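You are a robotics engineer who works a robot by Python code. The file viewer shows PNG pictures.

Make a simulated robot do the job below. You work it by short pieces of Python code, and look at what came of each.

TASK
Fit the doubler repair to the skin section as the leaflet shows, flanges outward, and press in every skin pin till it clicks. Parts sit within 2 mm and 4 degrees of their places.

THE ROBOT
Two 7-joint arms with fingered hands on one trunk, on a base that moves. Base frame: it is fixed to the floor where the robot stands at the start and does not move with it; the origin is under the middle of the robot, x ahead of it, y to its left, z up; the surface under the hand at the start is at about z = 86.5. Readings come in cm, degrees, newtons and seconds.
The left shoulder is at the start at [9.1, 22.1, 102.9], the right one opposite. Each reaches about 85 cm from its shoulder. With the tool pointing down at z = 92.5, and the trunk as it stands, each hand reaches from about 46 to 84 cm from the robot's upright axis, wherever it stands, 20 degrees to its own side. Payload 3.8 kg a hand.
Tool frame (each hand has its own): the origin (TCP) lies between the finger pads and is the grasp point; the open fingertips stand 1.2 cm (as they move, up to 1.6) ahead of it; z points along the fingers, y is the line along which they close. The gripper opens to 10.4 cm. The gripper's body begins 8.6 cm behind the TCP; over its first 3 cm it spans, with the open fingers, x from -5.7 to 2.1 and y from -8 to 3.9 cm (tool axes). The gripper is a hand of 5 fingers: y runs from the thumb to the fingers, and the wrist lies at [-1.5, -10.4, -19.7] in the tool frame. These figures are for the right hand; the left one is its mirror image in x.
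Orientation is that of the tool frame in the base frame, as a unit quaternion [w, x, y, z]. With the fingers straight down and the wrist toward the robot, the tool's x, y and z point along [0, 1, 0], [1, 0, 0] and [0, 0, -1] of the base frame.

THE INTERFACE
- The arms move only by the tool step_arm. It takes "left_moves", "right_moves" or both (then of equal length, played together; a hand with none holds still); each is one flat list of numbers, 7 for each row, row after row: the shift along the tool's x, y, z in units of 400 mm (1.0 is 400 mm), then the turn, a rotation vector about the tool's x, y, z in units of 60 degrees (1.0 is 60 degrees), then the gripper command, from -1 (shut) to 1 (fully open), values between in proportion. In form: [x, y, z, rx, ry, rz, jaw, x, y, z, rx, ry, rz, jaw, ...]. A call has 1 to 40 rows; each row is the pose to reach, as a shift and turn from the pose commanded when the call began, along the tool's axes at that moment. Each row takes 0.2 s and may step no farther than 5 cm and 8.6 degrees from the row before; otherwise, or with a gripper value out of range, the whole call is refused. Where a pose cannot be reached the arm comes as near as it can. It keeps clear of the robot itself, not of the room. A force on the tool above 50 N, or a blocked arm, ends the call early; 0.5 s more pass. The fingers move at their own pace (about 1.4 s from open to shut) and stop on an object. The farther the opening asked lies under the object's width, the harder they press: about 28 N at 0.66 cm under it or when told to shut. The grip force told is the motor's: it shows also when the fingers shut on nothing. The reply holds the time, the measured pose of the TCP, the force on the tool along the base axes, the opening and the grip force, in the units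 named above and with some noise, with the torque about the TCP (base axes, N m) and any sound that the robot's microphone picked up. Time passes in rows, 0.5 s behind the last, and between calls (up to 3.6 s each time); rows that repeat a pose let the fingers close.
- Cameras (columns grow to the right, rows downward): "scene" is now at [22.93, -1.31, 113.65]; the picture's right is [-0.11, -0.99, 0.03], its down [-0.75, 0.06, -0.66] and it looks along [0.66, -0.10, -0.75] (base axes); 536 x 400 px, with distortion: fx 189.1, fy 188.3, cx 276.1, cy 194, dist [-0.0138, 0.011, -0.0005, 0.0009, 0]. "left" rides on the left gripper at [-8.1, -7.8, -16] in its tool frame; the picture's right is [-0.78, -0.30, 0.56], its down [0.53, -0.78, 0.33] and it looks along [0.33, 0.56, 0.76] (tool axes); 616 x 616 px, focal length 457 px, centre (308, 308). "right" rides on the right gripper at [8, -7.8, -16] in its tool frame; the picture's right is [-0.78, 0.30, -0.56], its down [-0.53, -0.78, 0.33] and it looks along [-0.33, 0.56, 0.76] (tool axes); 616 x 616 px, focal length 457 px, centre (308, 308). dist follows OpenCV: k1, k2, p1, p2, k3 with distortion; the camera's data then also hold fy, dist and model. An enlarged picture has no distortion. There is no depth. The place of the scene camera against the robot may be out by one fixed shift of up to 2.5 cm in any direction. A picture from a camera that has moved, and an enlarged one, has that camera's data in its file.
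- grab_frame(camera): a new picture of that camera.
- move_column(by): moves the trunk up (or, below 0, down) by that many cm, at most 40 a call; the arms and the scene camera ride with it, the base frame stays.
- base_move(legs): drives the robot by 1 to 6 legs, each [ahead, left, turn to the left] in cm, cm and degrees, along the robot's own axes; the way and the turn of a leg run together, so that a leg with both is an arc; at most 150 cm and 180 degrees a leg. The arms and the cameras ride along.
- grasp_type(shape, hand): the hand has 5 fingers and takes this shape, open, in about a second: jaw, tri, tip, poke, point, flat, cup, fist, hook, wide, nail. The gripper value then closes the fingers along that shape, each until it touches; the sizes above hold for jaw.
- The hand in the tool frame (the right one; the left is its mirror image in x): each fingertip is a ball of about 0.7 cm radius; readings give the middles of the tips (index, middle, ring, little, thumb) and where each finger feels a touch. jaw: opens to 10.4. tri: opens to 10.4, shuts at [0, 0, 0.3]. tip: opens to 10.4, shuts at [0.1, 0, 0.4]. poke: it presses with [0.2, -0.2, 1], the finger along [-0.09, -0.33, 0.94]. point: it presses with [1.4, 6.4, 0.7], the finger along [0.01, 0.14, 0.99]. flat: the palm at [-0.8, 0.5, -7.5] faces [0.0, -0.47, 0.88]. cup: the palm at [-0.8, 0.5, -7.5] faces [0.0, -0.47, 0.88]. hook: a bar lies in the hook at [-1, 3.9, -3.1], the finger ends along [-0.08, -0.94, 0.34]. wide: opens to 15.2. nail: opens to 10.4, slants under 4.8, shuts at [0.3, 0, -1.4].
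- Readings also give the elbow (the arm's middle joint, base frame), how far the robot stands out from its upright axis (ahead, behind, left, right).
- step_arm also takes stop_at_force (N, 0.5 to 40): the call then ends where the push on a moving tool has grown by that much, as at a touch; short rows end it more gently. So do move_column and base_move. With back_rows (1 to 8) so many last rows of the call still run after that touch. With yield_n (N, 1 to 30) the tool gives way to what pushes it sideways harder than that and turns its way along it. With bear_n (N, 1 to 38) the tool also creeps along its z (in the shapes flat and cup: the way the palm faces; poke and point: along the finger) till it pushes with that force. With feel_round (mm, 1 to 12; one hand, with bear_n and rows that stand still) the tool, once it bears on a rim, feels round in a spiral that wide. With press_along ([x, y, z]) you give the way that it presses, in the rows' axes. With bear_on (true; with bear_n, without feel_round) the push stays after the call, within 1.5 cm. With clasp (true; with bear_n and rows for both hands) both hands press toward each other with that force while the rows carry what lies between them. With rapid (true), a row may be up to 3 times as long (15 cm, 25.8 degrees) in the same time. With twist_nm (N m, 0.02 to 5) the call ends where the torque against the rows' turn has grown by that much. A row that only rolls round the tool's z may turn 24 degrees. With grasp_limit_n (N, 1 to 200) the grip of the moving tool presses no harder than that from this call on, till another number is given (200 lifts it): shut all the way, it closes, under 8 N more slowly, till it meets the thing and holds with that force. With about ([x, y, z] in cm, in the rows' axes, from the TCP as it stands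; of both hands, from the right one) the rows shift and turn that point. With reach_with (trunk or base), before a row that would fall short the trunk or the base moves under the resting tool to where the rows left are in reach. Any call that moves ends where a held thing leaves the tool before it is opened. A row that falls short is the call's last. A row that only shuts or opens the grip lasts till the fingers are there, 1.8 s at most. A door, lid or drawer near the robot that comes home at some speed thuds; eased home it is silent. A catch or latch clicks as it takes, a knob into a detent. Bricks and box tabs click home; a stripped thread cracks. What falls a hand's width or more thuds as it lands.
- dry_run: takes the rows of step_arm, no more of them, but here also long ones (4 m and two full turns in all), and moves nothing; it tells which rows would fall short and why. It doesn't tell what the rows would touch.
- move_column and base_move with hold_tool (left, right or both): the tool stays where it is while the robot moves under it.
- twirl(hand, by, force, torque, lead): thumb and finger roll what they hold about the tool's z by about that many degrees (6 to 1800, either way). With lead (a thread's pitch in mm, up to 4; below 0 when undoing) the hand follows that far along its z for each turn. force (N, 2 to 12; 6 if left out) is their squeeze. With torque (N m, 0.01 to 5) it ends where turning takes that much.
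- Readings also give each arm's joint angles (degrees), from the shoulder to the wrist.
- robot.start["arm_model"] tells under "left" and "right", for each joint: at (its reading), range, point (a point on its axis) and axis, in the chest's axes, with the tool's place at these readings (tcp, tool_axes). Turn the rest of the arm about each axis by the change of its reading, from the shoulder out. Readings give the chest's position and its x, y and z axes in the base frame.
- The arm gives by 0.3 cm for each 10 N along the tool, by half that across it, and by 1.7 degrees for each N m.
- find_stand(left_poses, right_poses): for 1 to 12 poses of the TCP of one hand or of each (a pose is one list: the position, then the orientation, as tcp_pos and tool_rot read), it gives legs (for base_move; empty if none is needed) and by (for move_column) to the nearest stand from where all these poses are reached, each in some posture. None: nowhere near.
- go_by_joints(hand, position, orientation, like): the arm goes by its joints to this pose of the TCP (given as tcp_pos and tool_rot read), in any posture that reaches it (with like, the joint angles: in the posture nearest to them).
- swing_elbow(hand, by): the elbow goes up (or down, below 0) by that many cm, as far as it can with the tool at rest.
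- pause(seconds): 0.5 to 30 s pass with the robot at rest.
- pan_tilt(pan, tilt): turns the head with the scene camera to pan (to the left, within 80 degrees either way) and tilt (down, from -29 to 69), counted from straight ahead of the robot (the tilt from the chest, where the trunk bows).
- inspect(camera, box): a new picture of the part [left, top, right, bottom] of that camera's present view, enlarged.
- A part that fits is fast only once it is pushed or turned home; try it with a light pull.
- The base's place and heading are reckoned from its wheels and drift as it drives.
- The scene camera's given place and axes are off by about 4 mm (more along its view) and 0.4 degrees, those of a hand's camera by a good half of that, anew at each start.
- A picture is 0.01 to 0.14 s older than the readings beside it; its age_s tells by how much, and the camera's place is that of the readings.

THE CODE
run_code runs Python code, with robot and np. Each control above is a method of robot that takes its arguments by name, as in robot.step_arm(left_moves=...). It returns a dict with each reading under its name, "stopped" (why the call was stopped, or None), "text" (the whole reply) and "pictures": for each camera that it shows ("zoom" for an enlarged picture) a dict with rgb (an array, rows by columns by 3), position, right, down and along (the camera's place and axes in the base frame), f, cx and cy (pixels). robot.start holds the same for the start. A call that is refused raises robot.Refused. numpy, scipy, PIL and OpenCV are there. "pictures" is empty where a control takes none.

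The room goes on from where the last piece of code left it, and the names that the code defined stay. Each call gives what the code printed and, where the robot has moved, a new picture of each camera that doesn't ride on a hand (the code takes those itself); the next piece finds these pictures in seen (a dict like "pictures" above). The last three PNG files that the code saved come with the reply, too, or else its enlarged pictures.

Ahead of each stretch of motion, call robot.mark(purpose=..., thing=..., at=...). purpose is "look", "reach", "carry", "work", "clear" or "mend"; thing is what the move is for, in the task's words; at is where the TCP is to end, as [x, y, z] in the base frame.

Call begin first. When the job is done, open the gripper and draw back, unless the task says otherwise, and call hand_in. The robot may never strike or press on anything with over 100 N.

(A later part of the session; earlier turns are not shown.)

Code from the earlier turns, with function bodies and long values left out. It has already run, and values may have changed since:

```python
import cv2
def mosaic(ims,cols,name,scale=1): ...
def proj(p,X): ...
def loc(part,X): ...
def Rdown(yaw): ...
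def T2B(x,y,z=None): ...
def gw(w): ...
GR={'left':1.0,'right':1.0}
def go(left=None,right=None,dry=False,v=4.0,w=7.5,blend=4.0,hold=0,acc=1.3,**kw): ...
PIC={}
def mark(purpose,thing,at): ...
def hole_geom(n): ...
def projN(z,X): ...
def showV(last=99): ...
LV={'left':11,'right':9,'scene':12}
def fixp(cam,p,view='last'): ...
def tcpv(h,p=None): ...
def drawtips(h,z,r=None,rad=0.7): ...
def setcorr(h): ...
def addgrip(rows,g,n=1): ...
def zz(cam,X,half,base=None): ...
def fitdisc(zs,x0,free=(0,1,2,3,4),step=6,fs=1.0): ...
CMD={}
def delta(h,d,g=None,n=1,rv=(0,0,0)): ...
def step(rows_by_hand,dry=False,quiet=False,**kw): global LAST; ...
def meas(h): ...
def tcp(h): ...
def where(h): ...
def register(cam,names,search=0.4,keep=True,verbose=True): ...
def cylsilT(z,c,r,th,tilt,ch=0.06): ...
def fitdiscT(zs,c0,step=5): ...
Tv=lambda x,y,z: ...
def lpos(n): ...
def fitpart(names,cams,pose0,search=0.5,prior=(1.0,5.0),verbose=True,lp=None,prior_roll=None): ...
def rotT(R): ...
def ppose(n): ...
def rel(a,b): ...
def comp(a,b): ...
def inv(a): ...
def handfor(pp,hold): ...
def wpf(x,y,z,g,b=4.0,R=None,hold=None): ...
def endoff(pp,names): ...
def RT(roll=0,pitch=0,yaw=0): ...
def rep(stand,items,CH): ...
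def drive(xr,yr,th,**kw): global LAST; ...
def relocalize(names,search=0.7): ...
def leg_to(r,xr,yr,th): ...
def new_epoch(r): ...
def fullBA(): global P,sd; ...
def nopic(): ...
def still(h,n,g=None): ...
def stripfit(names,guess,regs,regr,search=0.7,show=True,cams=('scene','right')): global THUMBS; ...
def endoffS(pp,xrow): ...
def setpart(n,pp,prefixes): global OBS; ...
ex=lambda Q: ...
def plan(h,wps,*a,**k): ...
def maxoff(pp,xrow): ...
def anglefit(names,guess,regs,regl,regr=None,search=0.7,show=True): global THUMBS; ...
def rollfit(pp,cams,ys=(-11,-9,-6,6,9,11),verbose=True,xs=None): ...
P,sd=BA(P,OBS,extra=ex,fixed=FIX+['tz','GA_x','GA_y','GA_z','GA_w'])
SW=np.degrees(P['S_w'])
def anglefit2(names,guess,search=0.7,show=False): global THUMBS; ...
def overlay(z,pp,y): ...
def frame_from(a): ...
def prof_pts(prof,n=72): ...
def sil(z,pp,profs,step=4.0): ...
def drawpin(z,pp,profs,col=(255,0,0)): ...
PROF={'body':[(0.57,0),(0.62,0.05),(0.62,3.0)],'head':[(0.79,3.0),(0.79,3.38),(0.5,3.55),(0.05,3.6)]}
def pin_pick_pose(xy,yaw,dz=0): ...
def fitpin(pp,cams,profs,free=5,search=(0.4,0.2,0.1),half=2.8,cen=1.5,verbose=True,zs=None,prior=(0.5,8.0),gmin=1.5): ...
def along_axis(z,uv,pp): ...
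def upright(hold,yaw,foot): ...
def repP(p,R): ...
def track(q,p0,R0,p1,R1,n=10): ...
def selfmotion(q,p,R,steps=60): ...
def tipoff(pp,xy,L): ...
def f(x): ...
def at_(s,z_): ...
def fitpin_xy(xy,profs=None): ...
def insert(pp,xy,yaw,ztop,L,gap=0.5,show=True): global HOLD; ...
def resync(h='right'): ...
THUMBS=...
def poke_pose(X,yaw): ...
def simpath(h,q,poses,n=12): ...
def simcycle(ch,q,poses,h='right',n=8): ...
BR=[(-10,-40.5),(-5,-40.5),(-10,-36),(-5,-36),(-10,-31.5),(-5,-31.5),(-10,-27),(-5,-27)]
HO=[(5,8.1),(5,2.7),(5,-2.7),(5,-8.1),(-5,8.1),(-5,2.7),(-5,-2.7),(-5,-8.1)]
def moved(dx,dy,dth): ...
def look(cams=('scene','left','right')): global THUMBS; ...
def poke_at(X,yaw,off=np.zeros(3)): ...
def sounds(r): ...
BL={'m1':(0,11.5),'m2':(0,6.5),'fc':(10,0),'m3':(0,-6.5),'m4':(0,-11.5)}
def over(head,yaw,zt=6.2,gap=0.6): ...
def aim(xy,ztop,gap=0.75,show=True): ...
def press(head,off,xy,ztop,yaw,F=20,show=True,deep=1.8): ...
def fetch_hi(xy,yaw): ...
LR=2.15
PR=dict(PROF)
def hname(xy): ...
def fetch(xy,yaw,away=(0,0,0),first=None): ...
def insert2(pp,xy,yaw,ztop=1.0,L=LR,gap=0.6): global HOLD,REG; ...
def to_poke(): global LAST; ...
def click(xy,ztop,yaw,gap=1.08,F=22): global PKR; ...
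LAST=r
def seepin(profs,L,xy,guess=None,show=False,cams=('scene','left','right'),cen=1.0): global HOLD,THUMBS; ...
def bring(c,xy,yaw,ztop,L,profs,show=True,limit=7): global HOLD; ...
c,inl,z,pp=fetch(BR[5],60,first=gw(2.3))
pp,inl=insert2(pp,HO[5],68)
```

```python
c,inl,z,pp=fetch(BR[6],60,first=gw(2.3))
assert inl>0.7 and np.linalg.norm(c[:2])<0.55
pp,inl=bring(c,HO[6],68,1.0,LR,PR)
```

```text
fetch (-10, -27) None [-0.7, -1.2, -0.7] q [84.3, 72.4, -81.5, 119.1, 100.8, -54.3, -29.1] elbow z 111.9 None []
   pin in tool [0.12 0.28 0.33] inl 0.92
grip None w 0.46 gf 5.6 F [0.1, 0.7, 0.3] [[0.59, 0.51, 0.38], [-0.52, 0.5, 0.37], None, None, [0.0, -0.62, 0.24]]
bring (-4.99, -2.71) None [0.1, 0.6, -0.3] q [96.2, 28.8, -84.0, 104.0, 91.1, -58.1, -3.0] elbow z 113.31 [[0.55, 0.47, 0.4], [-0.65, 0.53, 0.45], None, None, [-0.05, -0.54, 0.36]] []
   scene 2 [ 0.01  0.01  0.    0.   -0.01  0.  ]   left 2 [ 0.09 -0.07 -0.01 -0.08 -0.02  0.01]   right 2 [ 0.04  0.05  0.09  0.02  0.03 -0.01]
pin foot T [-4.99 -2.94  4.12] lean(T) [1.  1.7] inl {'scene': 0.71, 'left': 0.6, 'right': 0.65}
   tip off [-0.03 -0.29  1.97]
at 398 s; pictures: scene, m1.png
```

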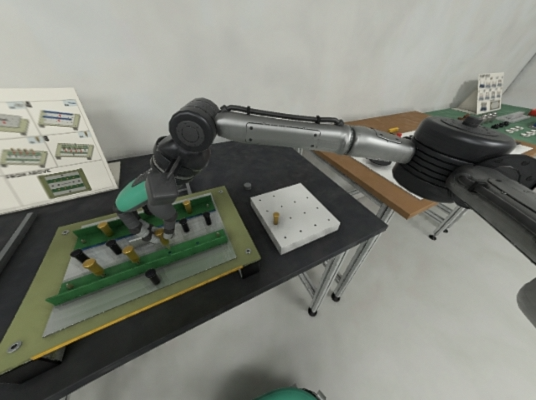

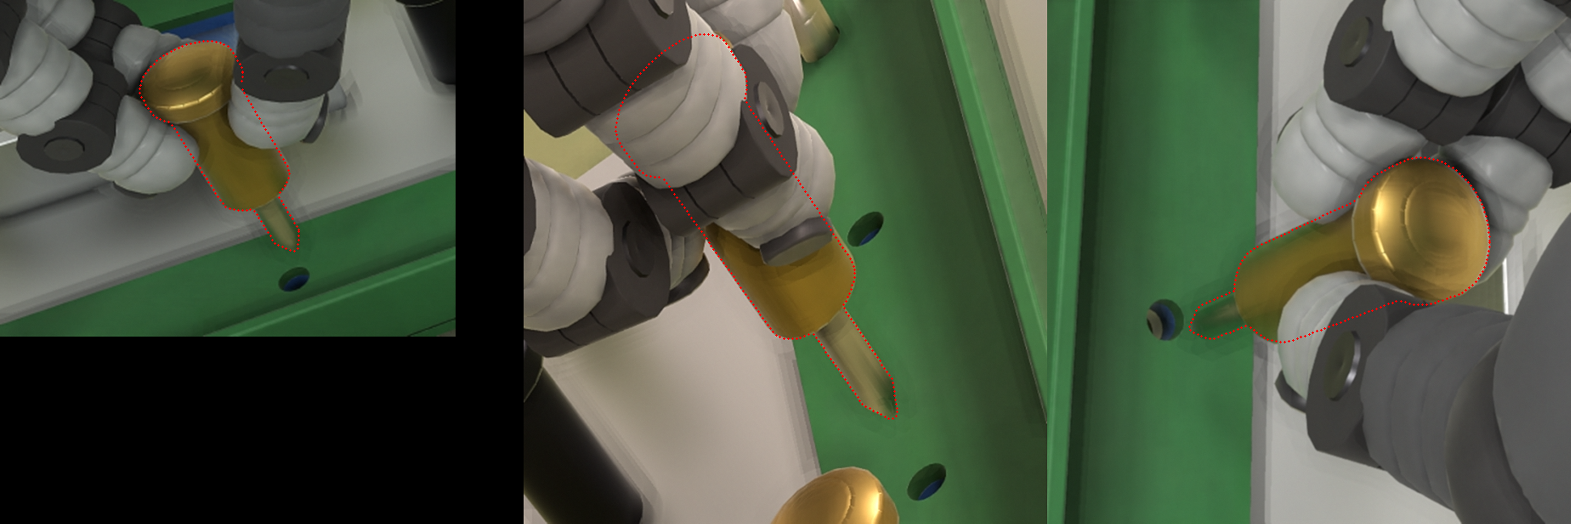

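```python
pp,inl=insert2(pp,HO[6],68)
```

```text
insert stopped in row 7 (right hand): the force on the to [0.3, 0.3, -2.3] [[0.42, 0.49, 0.32], [-0.6, 0.44, 0.35], None, None, [-0.07, -0.49, 0.21]] []
   scene 1 [ 0.  0.  0.  0. -0.  0.]   left 0 [0. 0. 0. 0. 0. 0.]   right 1 [-0.01  0.13  0.    0.05  0.    0.  ]
pin foot T [-5.03 -2.71  2.18] lean(T) [ 1.4 -0.3] inl {'scene': 0.62, 'left': 0.25, 'right': 0.67}
at 400 s; pictures: scene, m1.png
```

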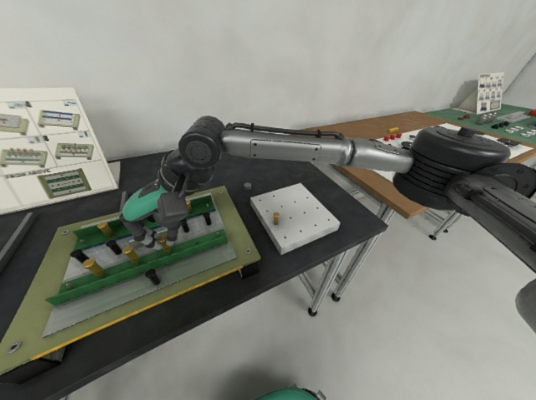

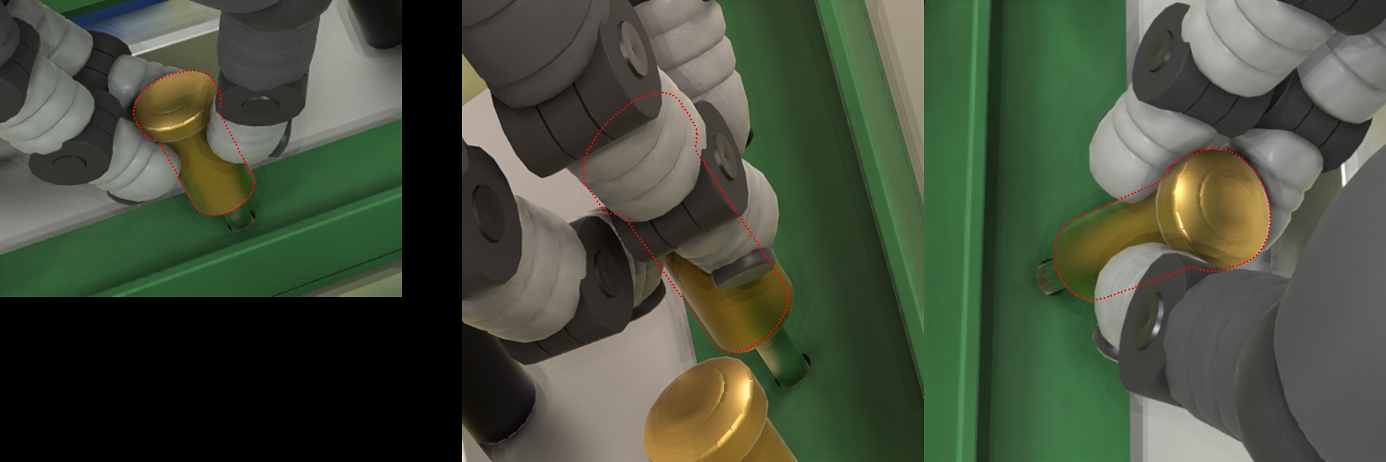

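```python
c,inl,z,pp=fetch(BR[7],60,first=gw(2.3))
assert inl>0.7 and np.linalg.norm(c[:2])<0.55
pp,inl=bring(c,HO[7],68,1.0,LR,PR)
```

```text
fetch (-5, -27) None [-0.1, -0.5, -0.6] q [86.3, 64.2, -81.5, 108.9, 102.0, -56.1, -31.1] elbow z 111.05 None []
   pin in tool [-0.05  0.11  0.43] inl 0.97
grip None w 0.53 gf 5.4 F [0.1, 0.7, -0.2] [[0.5, 0.33, 0.45], [-0.55, 0.56, 0.47], None, None, [-0.16, -0.71, 0.15]]
bring (-4.99, -8.11) None [-0.7, 0.6, 0.0] q [94.5, 37.3, -81.6, 107.4, 93.8, -59.7, -8.6] elbow z 112.71 [[0.45, 0.29, 0.42], [-0.57, 0.45, 0.46], None, None, [-0.07, -0.57, 0.14]] []
   scene 1 [ 0.    0.01  0.    0.   -0.01  0.  ]   left 1 [ 0.06  0.02 -0.   -0.04 -0.04 -0.02]   right 1 [ 0.01  0.01  0.01  0.    0.01 -0.  ]
pin foot T [-5.05 -8.14  4.01] lean(T) [ 2.9 -0.1] inl {'scene': 0.72, 'left': 0.48, 'right': 0.6}
   tip off [-0.16 -0.02  1.86]
at 409 s; pictures: scene, m1.png
```

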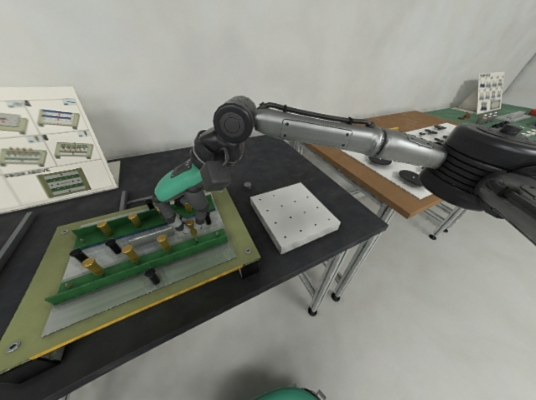

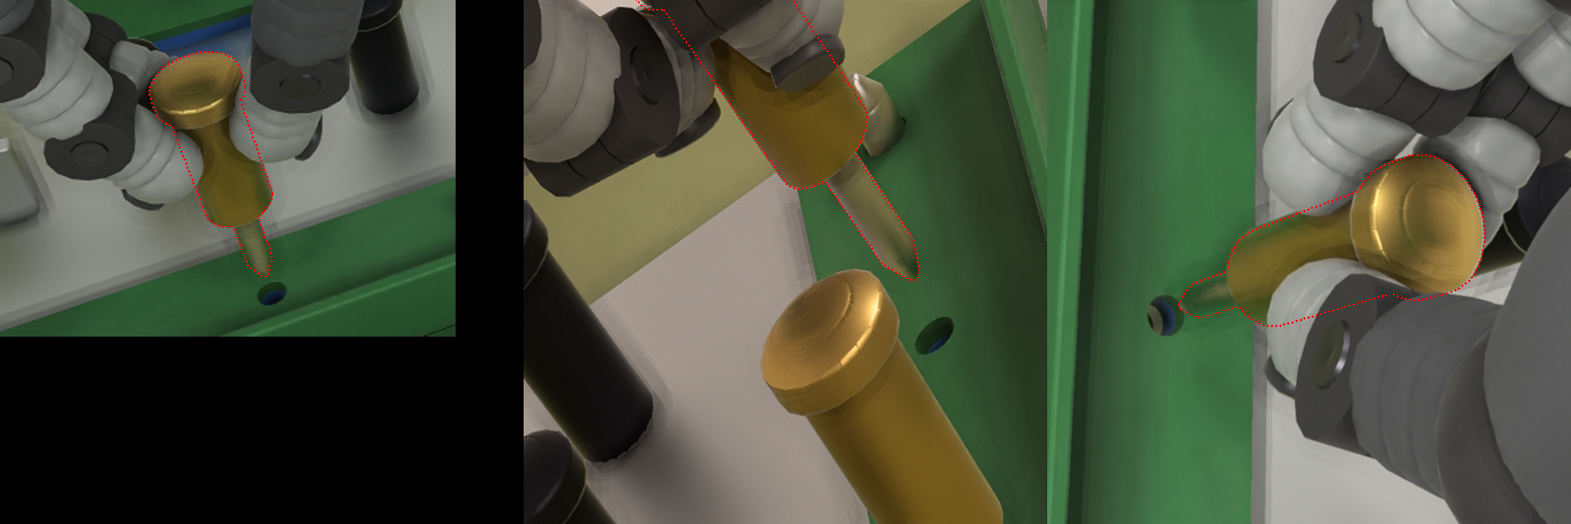

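```python
pp,inl=insert2(pp,HO[7],68)
```

```text
insert stopped in row 7 (right hand): the force on the to [0.5, -0.1, -3.0] [[0.51, 0.43, 0.37], [-0.54, 0.53, 0.4], None, None, [0.0, -0.55, 0.21]] []
   scene 0 [0. 0. 0. 0. 0. 0.]   left 0 [0. 0. 0. 0. 0. 0.]   right 0 [0. 0. 0. 0. 0. 0.]
pin foot T [-5.11 -8.08  2.06] lean(T) [-0.4  0.1] inl {'scene': 0.4, 'left': 0.47, 'right': 0.59}
at 411 s; pictures: scene, m1.png
```

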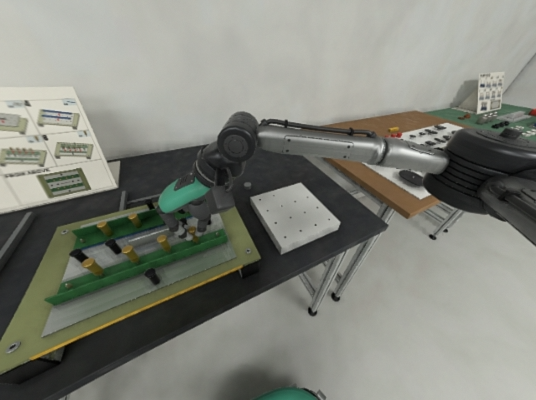

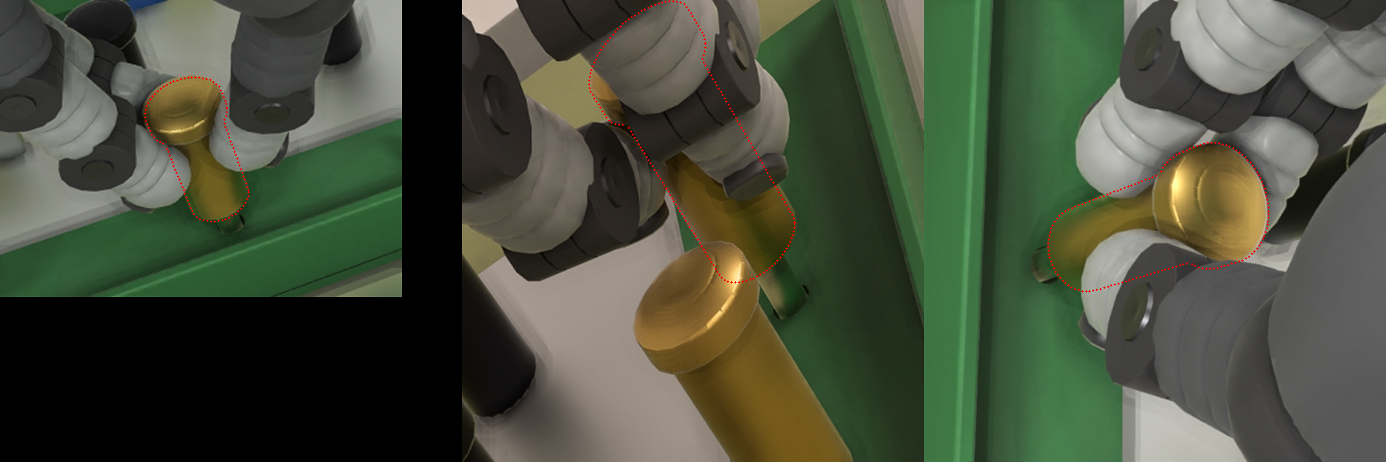

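```python
def look(cams=('scene','left','right')):
    global THUMBS
    for c in cams:
        register(c,[],keep=False,verbose=False)
        if c=='left':
            for k,v in enumerate([0.2,-0.19,-0.05,-0.07,0,0.1]): P['V%d_%d'%(LV[c],k)]=v
    THUMBS=[]; return ['scene','left']
def aim(xy,ztop,gap=1.08,show=True):
    good=look()
    pp,zs,inl=fitpin((T2B(*xy,ztop+gap),np.eye(3)),good,PROF,half=3.6,cen=2.5,search=(0.35,0.2,0.1),prior=(0.3,3))
    head=pp[0]+pp[1][:,2]*3.6
    p2,z2,in2=fitpin(pp,['right'],PROF,half=3.6,cen=2.5,prior=(0.25,0.3),search=(0.4,0.2,0.1),verbose=False)
    z=z2[0]; cc=p2[0]+p2[1][:,2]*2.5; c0=pp[0]+pp[1][:,2]*2.5; d=cc-z['position']; cc=z['position']+d*(c0[2]-z['position'][2])/d[2]
    pv,Rv=tcpv('right'); pv=pv-(cc-c0); t=np.array(LAST['right_fingertips'][0])
    off=(pv-CMD['right'][0])*[1,1,0]
    print('head',loc('S',head),'ball by cam',loc('S',pv+Rv@t),'ball by cmd',loc('S',CMD['right'][0]+CMD['right'][1]@t),'right cam shift',(cc-c0).round(2),in2)
    if show: mosaic([drawpin(z,pp,PROF) for z in zs]+[drawpin(z2[0],p2,PROF)],3,'m1.png',0.75)
    return head,(off if in2['right']>0.4 and np.linalg.norm(off)<0.4 else np.zeros(3))
to_poke()
head,off=aim(HO[7],1.0,gap=1.1); print(off)
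```

```text
None [0.2, -0.2, -0.2]
[1.5, -0.6, 0.3] [[0.2, 0.46, 0.4], [-0.93, -0.39, -4.21], [-2.48, -0.74, -4.95], [-3.76, -0.95, -5.6], [1.03, -0.04, -3.81]] [-5.1  -8.14  8.69] [-5.18 -8.03  8.41]
pin foot T [-5.03 -8.1   2.11] lean(T) [-0.4  0.5] inl {'scene': 0.94, 'left': 0.72}
head [-5.06 -8.06  5.71] ball by cam [-5.12 -7.62  8.21] ball by cmd [-5.18 -7.53  8.01] right cam shift [-0.08 -0.04  0.  ] {'right': 0.6}
[ 0.07 -0.09  0.  ]
at 415 s; pictures: scene, m1.png
```

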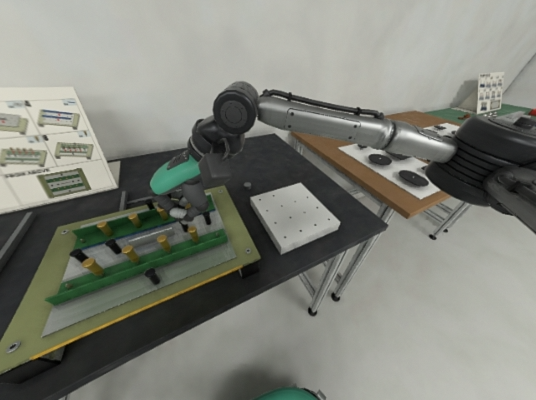

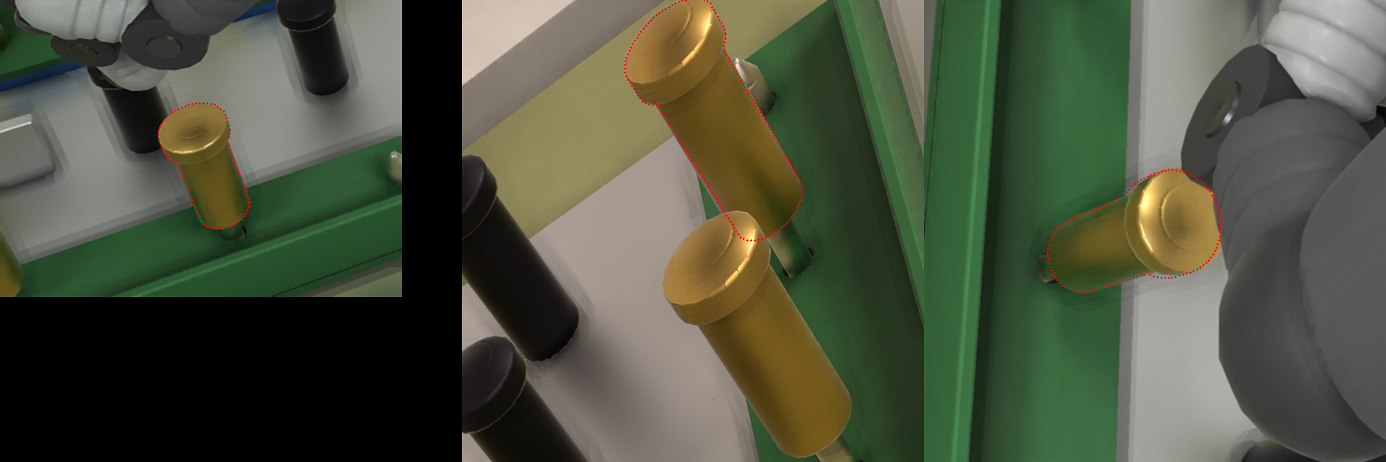

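```python
PKR=np.array([0.22,0.27,1.04])
r,pp=press(head,off,HO[7],1.0,68,F=22,deep=2.0)
```

```text
press (-4.99, -8.11) 17 stopped in row 17 (right hand): the force on the tool change [0.0, 0.0, 3.2] tip [0.24, 0.21, 0.29] ['heard: snap']
pin foot T [-5.08 -8.09  1.06] lean(T) [1.1 0. ] inl {'scene': 0.75, 'left': 0.57}
at 419 s; pictures: scene, m1.png
```

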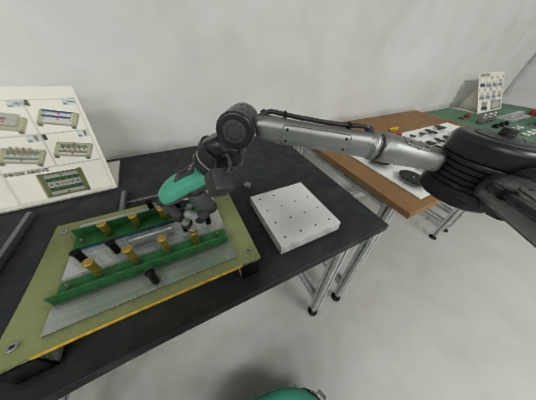

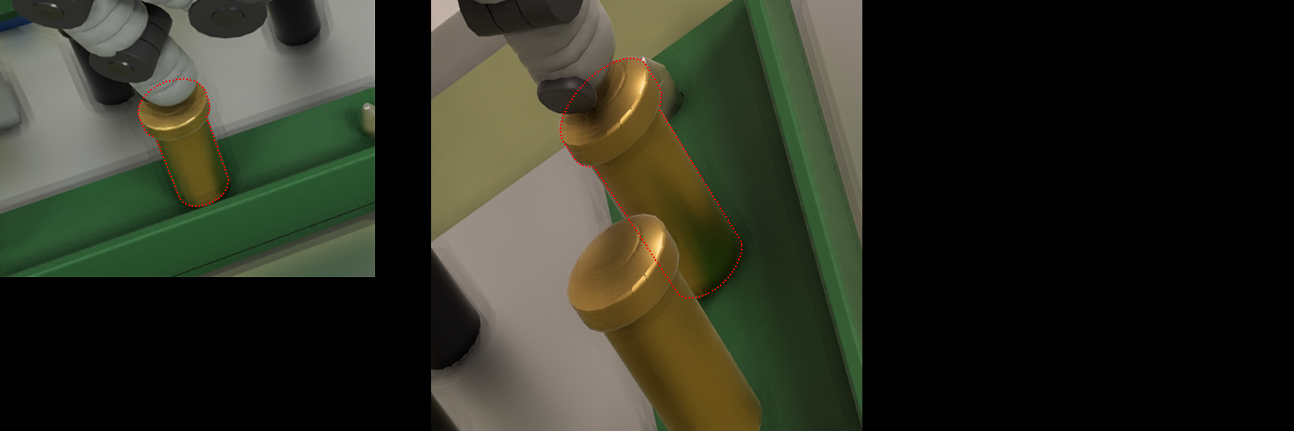

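```python
r,pp=click(HO[6],1.0,68,gap=1.12)
```

```text
over None [-0.3, 0.6, -0.3] tip [0.21, 0.02, 0.32] q [96.7, 28.5, -82.9, 103.6, 91.9, -59.7, -3.0] []
pin foot T [-4.98 -2.7   2.16] lean(T) [ 0.3 -0.5] inl {'scene': 0.82, 'left': 0.76}
head [-4.96 -2.74  5.76] ball by cam [-5.29 -2.96  7.06] ball by cmd [-5.07 -2.95  7.24] right cam shift [-0.04 -0.02  0.  ] {'right': 0.69}
press (-4.99, -2.71) 15 stopped in row 14 (right hand): the force on the tool change [0.3, 0.3, 1.8] tip [0.23, 0.42, 0.39] ['heard: snap']
pin foot T [-5.05 -2.68  1.03] lean(T) [ 0.7 -0. ] inl {'scene': 0.79, 'left': 0.55}
at 424 s; pictures: scene, m1.png
```

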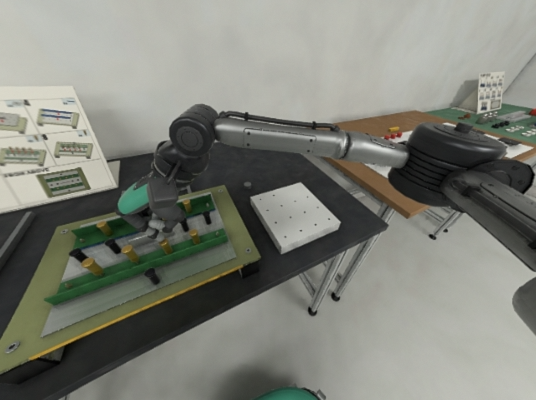

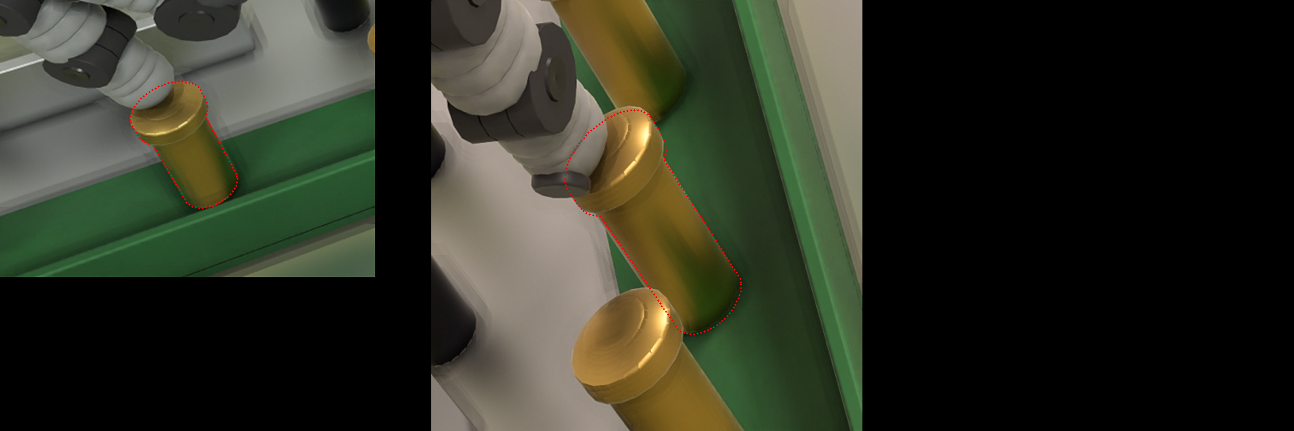

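```python
r,pp=click(HO[5],1.0,68,gap=1.12)
```

```text
over None [-0.1, 0.2, -0.5] tip [0.18, -0.12, 0.32] q [97.3, 18.9, -83.8, 98.3, 88.6, -59.3, 2.2] []
pin foot T [-4.98  2.75  2.16] lean(T) [1. 0.] inl {'scene': 0.82, 'left': 0.75}
head [-4.91  2.75  5.76] ball by cam [-5.4   2.33  7.02] ball by cmd [-5.04  2.46  7.2 ] right cam shift [0.06 0.09 0.  ] {'right': 0.66}
press (-4.99, 2.69) 15 stopped in row 14 (right hand): the force on the tool change [-0.2, -0.6, 0.6] tip [0.17, 0.3, 0.4] ['heard: snap']
pin foot T [-5.03  2.73  1.02] lean(T) [0.4 0.1] inl {'scene': 0.8, 'left': 0.5}
at 429 s; pictures: scene, m1.png
```

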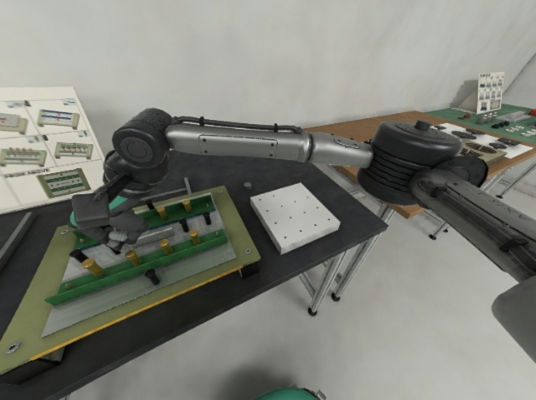

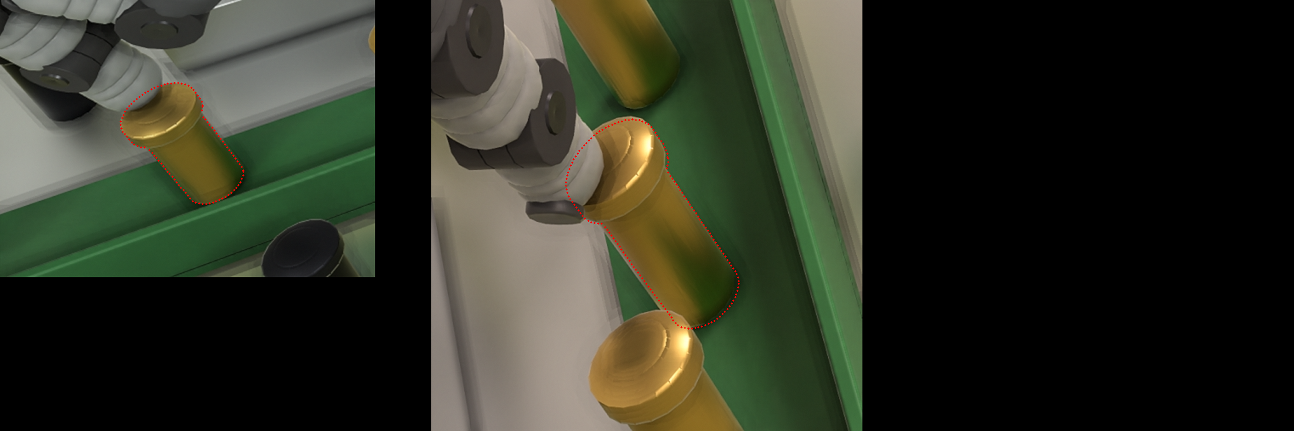

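```python
xy=HO[4]
over(T2B(*xy,1.0+1.12+3.6),68,zt=6.8,gap=0.8)
assert np.linalg.norm(LAST['right_contact_force'])<2.5
head,off=aim(xy,1.0,gap=1.12,show=False); print(off)
PKR=np.array([0.22,0.2,1.02])
r,pp=press(head,off*0.5,xy,1.0,68,F=22,deep=2.0)
```

```text
over None [0.8, -0.8, 0.9] tip [0.19, 0.16, 0.27] q [98.2, 9.1, -84.5, 91.6, 86.3, -59.1, 5.7] []
pin foot T [-5.05  8.09  2.18] lean(T) [-1.6 -0.6] inl {'scene': 0.89, 'left': 0.57}
head [-5.15  8.05  5.78] ball by cam [-5.12  8.19  7.18] ball by cmd [-4.93  8.2   7.25] right cam shift [ 0.06 -0.    0.  ] {'right': 0.74}
[-0.19 -0.04 -0.  ]
press (-4.99, 8.09) 16 stopped in row 12 (right hand): the force on the tool change [-0.1, 0.4, -0.9] tip [0.19, 0.16, 0.27] ['heard: snap']
pin foot T [-5.    8.16  1.  ] lean(T) [0.  0.1] inl {'scene': 0.81, 'left': 0.52}
at 434 s; pictures: scene, m1.png
```

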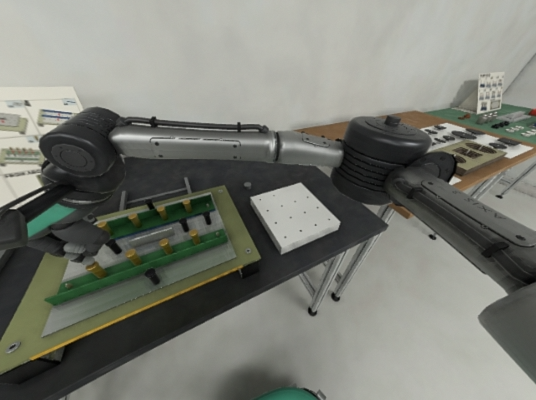

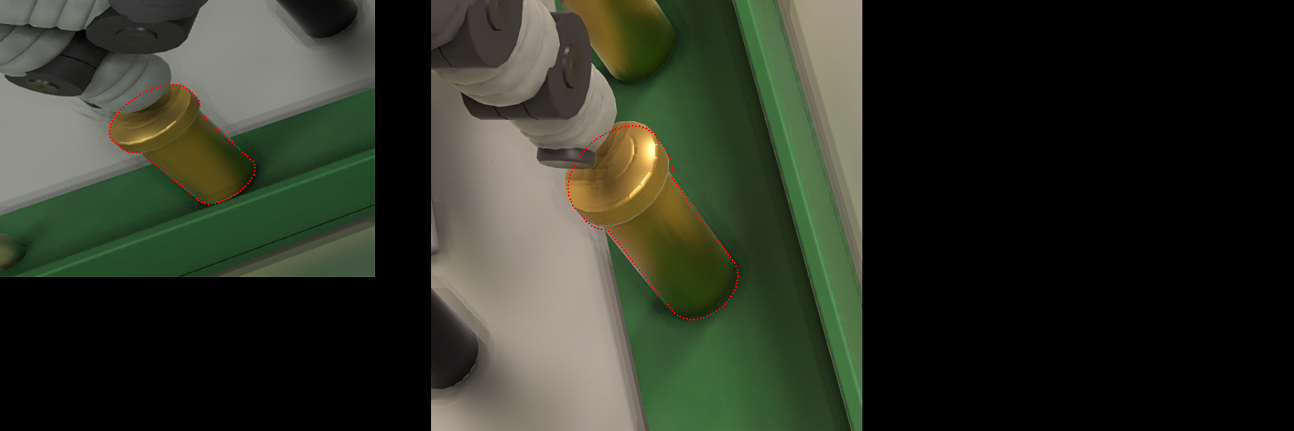

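```python
p,R=CMD['right']; pl,Rl=CMD['left']
tr=T2B(-6,-24,18); tl=T2B(-2,28,19)
wr=[(p+[0,0,6],R,1,3.0),(tr,Rdown(SW+55),1)]; wl=[(tl,Rl,1)]
r=go(left=wl,right=wr,dry=True,v=3.5)
assert r['text'].startswith('every row')
mark('clear','doubler repair',tr)
r=go(left=wl,right=wr,v=3.5,acc=1.0); print(sounds(r))
r=robot.grasp_type(shape='jaw',hand='right'); LAST=r; GR['right']=1.0; print(r['right_gripper_width'],r['left_gripper_width'])
```

```text
dry: every row is in reach
left 
t 437.0 stopped: None | robot [-7.55, -33.69, -0.7] chest [-6.2, -33.67, 114.5] 8.5
  left [34.81, 4.59, 108.82] [-0.002, 0.979, 0.202, 0.0] F [0.2, 0.1, 0.4] T [0.02, -0.03, -0.02] w 9.72 gf 0.2 
    q [118.4, 87.7, -86.6, 97.1, 123.5, -90.2, -49.6] elb [1.68, 17.53, 115.72] 
    tips [[-0.82, 5.71, 0.31], [0.92, 5.91, 0.38], [2.51, -0.73, -5.54], [3.58, -0.86, -6.11], [0.01, -5.92, 0.18]]
  right [39.06, -47.32, 108.11] [-0.002, 0.226, 0.974, -0.001] F [0.2, 0.2, 0.1] T [-0.02, 0.01, 0.0] w 0.01 gf 0.0 
    q [100.2, 58.5, -68.6, 109.2, 106.2, -75.0, -11.6] elb [14.54, -79.15, 115.33] 
    tips [[0.23, -0.06, 0.22], [-0.95, -0.47, -4.68], [-2.53, -0.71, -5.42], [-3.66, -0.9, -6.2], [0.55, -0.33, -4.15]]
  > left joints allow a turn about the tool's z of: [50.0, -130.0]
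  > right joints allow a turn about the tool's z of: [200.0, -140.0]
[]
9.75 9.71
at 440 s; pictures: scene
```

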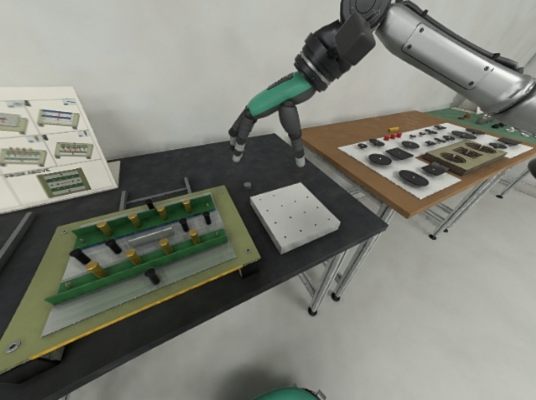

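```python
look()
ALL=[(xy,0.3) for xy in list(BL.values())+[(-10,0)]]+[(xy,1.0) for xy in HO]
ims=[]
for xy,zt in ALL:
    p0=T2B(*xy,zt)
    pp,zs,inl=fitpin((p0,np.eye(3)),['scene'],PROF,half=2.6,cen=1.8,prior=(0.25,0.5),search=(0.35,0.2,0.1),verbose=False)
    z=zs[0]; cc=pp[0]+pp[1][:,2]*1.8
    t,e=along_axis(z,proj(z,cc),(p0,np.eye(3)))
    print(xy,'foot above surface %.2f'%(t-1.8),'side %.2f'%e,inl); ims.append(drawpin(z,(p0,np.eye(3)),PROF))
mosaic(ims,5,'m1.png',0.55)
from PIL import Image
a=robot.inspect(camera='scene',box=[20,170,280,365])['pictures']['zoom']['rgb']; Image.fromarray(cv2.resize(a,None,fx=2,fy=2,interpolation=cv2.INTER_CUBIC)).save('m2.png')
b=robot.inspect(camera='scene',box=[0,80,130,215])['pictures']['zoom']['rgb']
mosaic([b,PIC['left']['rgb'],PIC['right']['rgb']],3,'m3.png',0.85)
```

```text
(0, 11.5) foot above surface 0.02 side 0.03 {'scene': 0.82}
(0, 6.5) foot above surface 0.01 side 0.01 {'scene': 0.9}
(10, 0) foot above surface 0.00 side 0.03 {'scene': 0.63}
(0, -6.5) foot above surface -0.01 side 0.00 {'scene': 0.97}
(0, -11.5) foot above surface -0.01 side 0.00 {'scene': 0.99}
(-10, 0) foot above surface -0.04 side 0.05 {'scene': 0.85}
(5, 8.1) foot above surface -0.03 side 0.00 {'scene': 0.98}
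(5, 2.7) foot above surface -0.01 side 0.02 {'scene': 0.97}
(5, -2.7) foot above surface -0.03 side 0.01 {'scene': 0.96}
(5, -8.1) foot above surface -0.04 side 0.00 {'scene': 0.92}
(-4.99, 8.09) foot above surface -0.03 side 0.04 {'scene': 0.91}
(-4.99, 2.69) foot above surface -0.04 side 0.01 {'scene': 0.89}
(-4.99, -2.71) foot above surface -0.01 side 0.00 {'scene': 0.84}
(-4.99, -8.11) foot above surface -0.01 side 0.02 {'scene': 0.89}
at 454 s; pictures: m1.png, m2.png, m3.png
```

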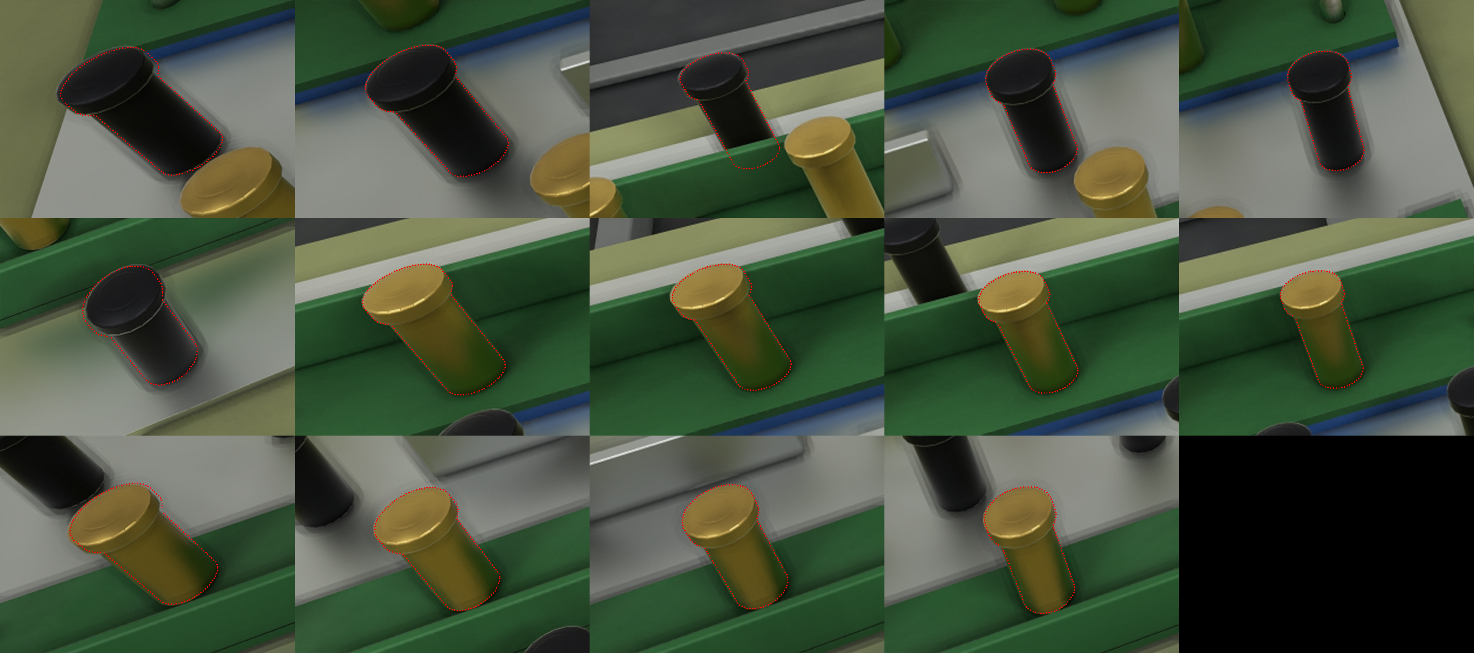

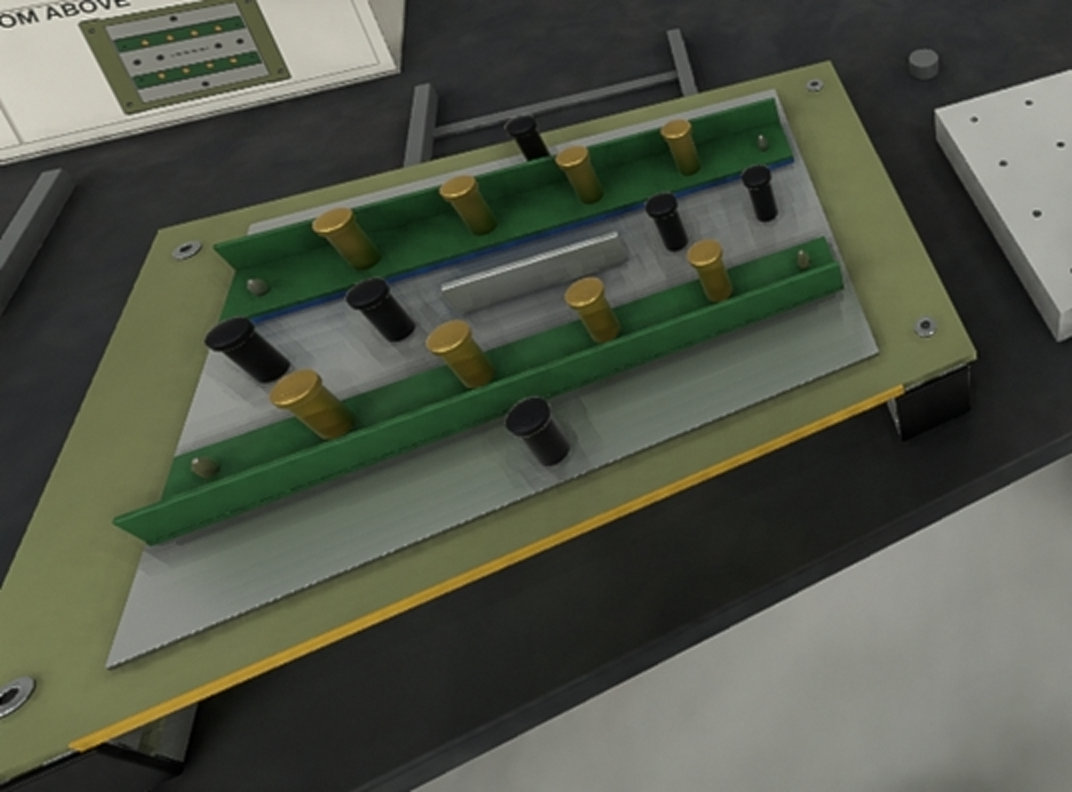

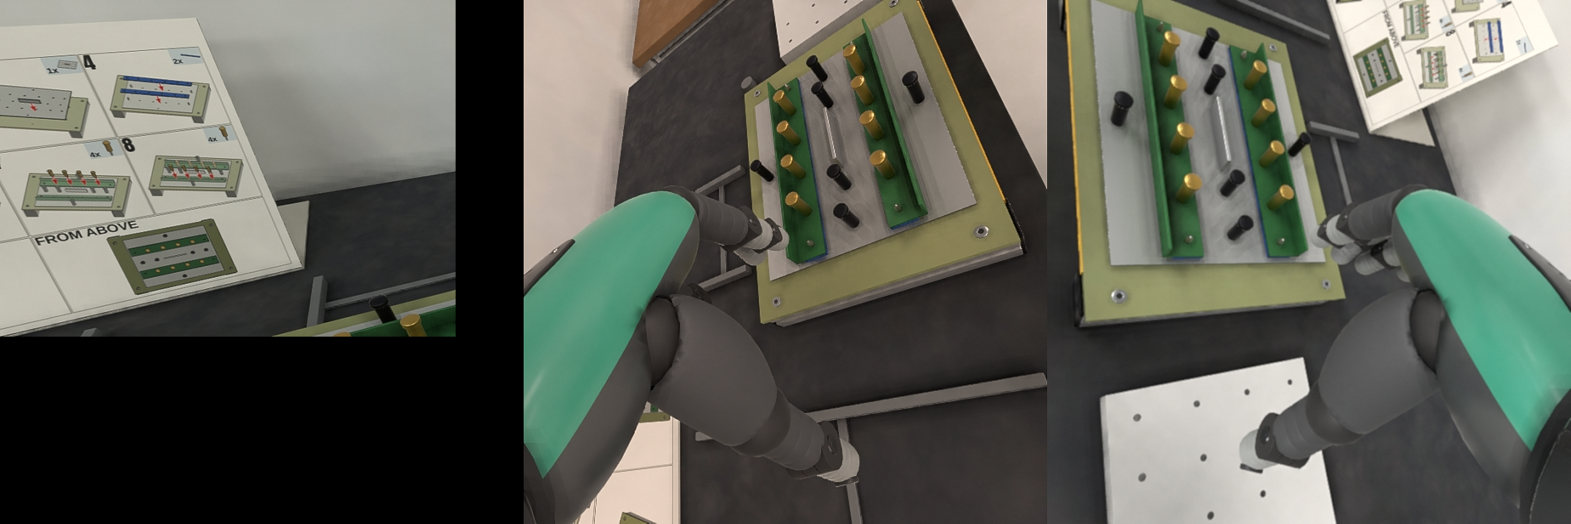

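Request:
hand_in()

```text
Handed in.
```

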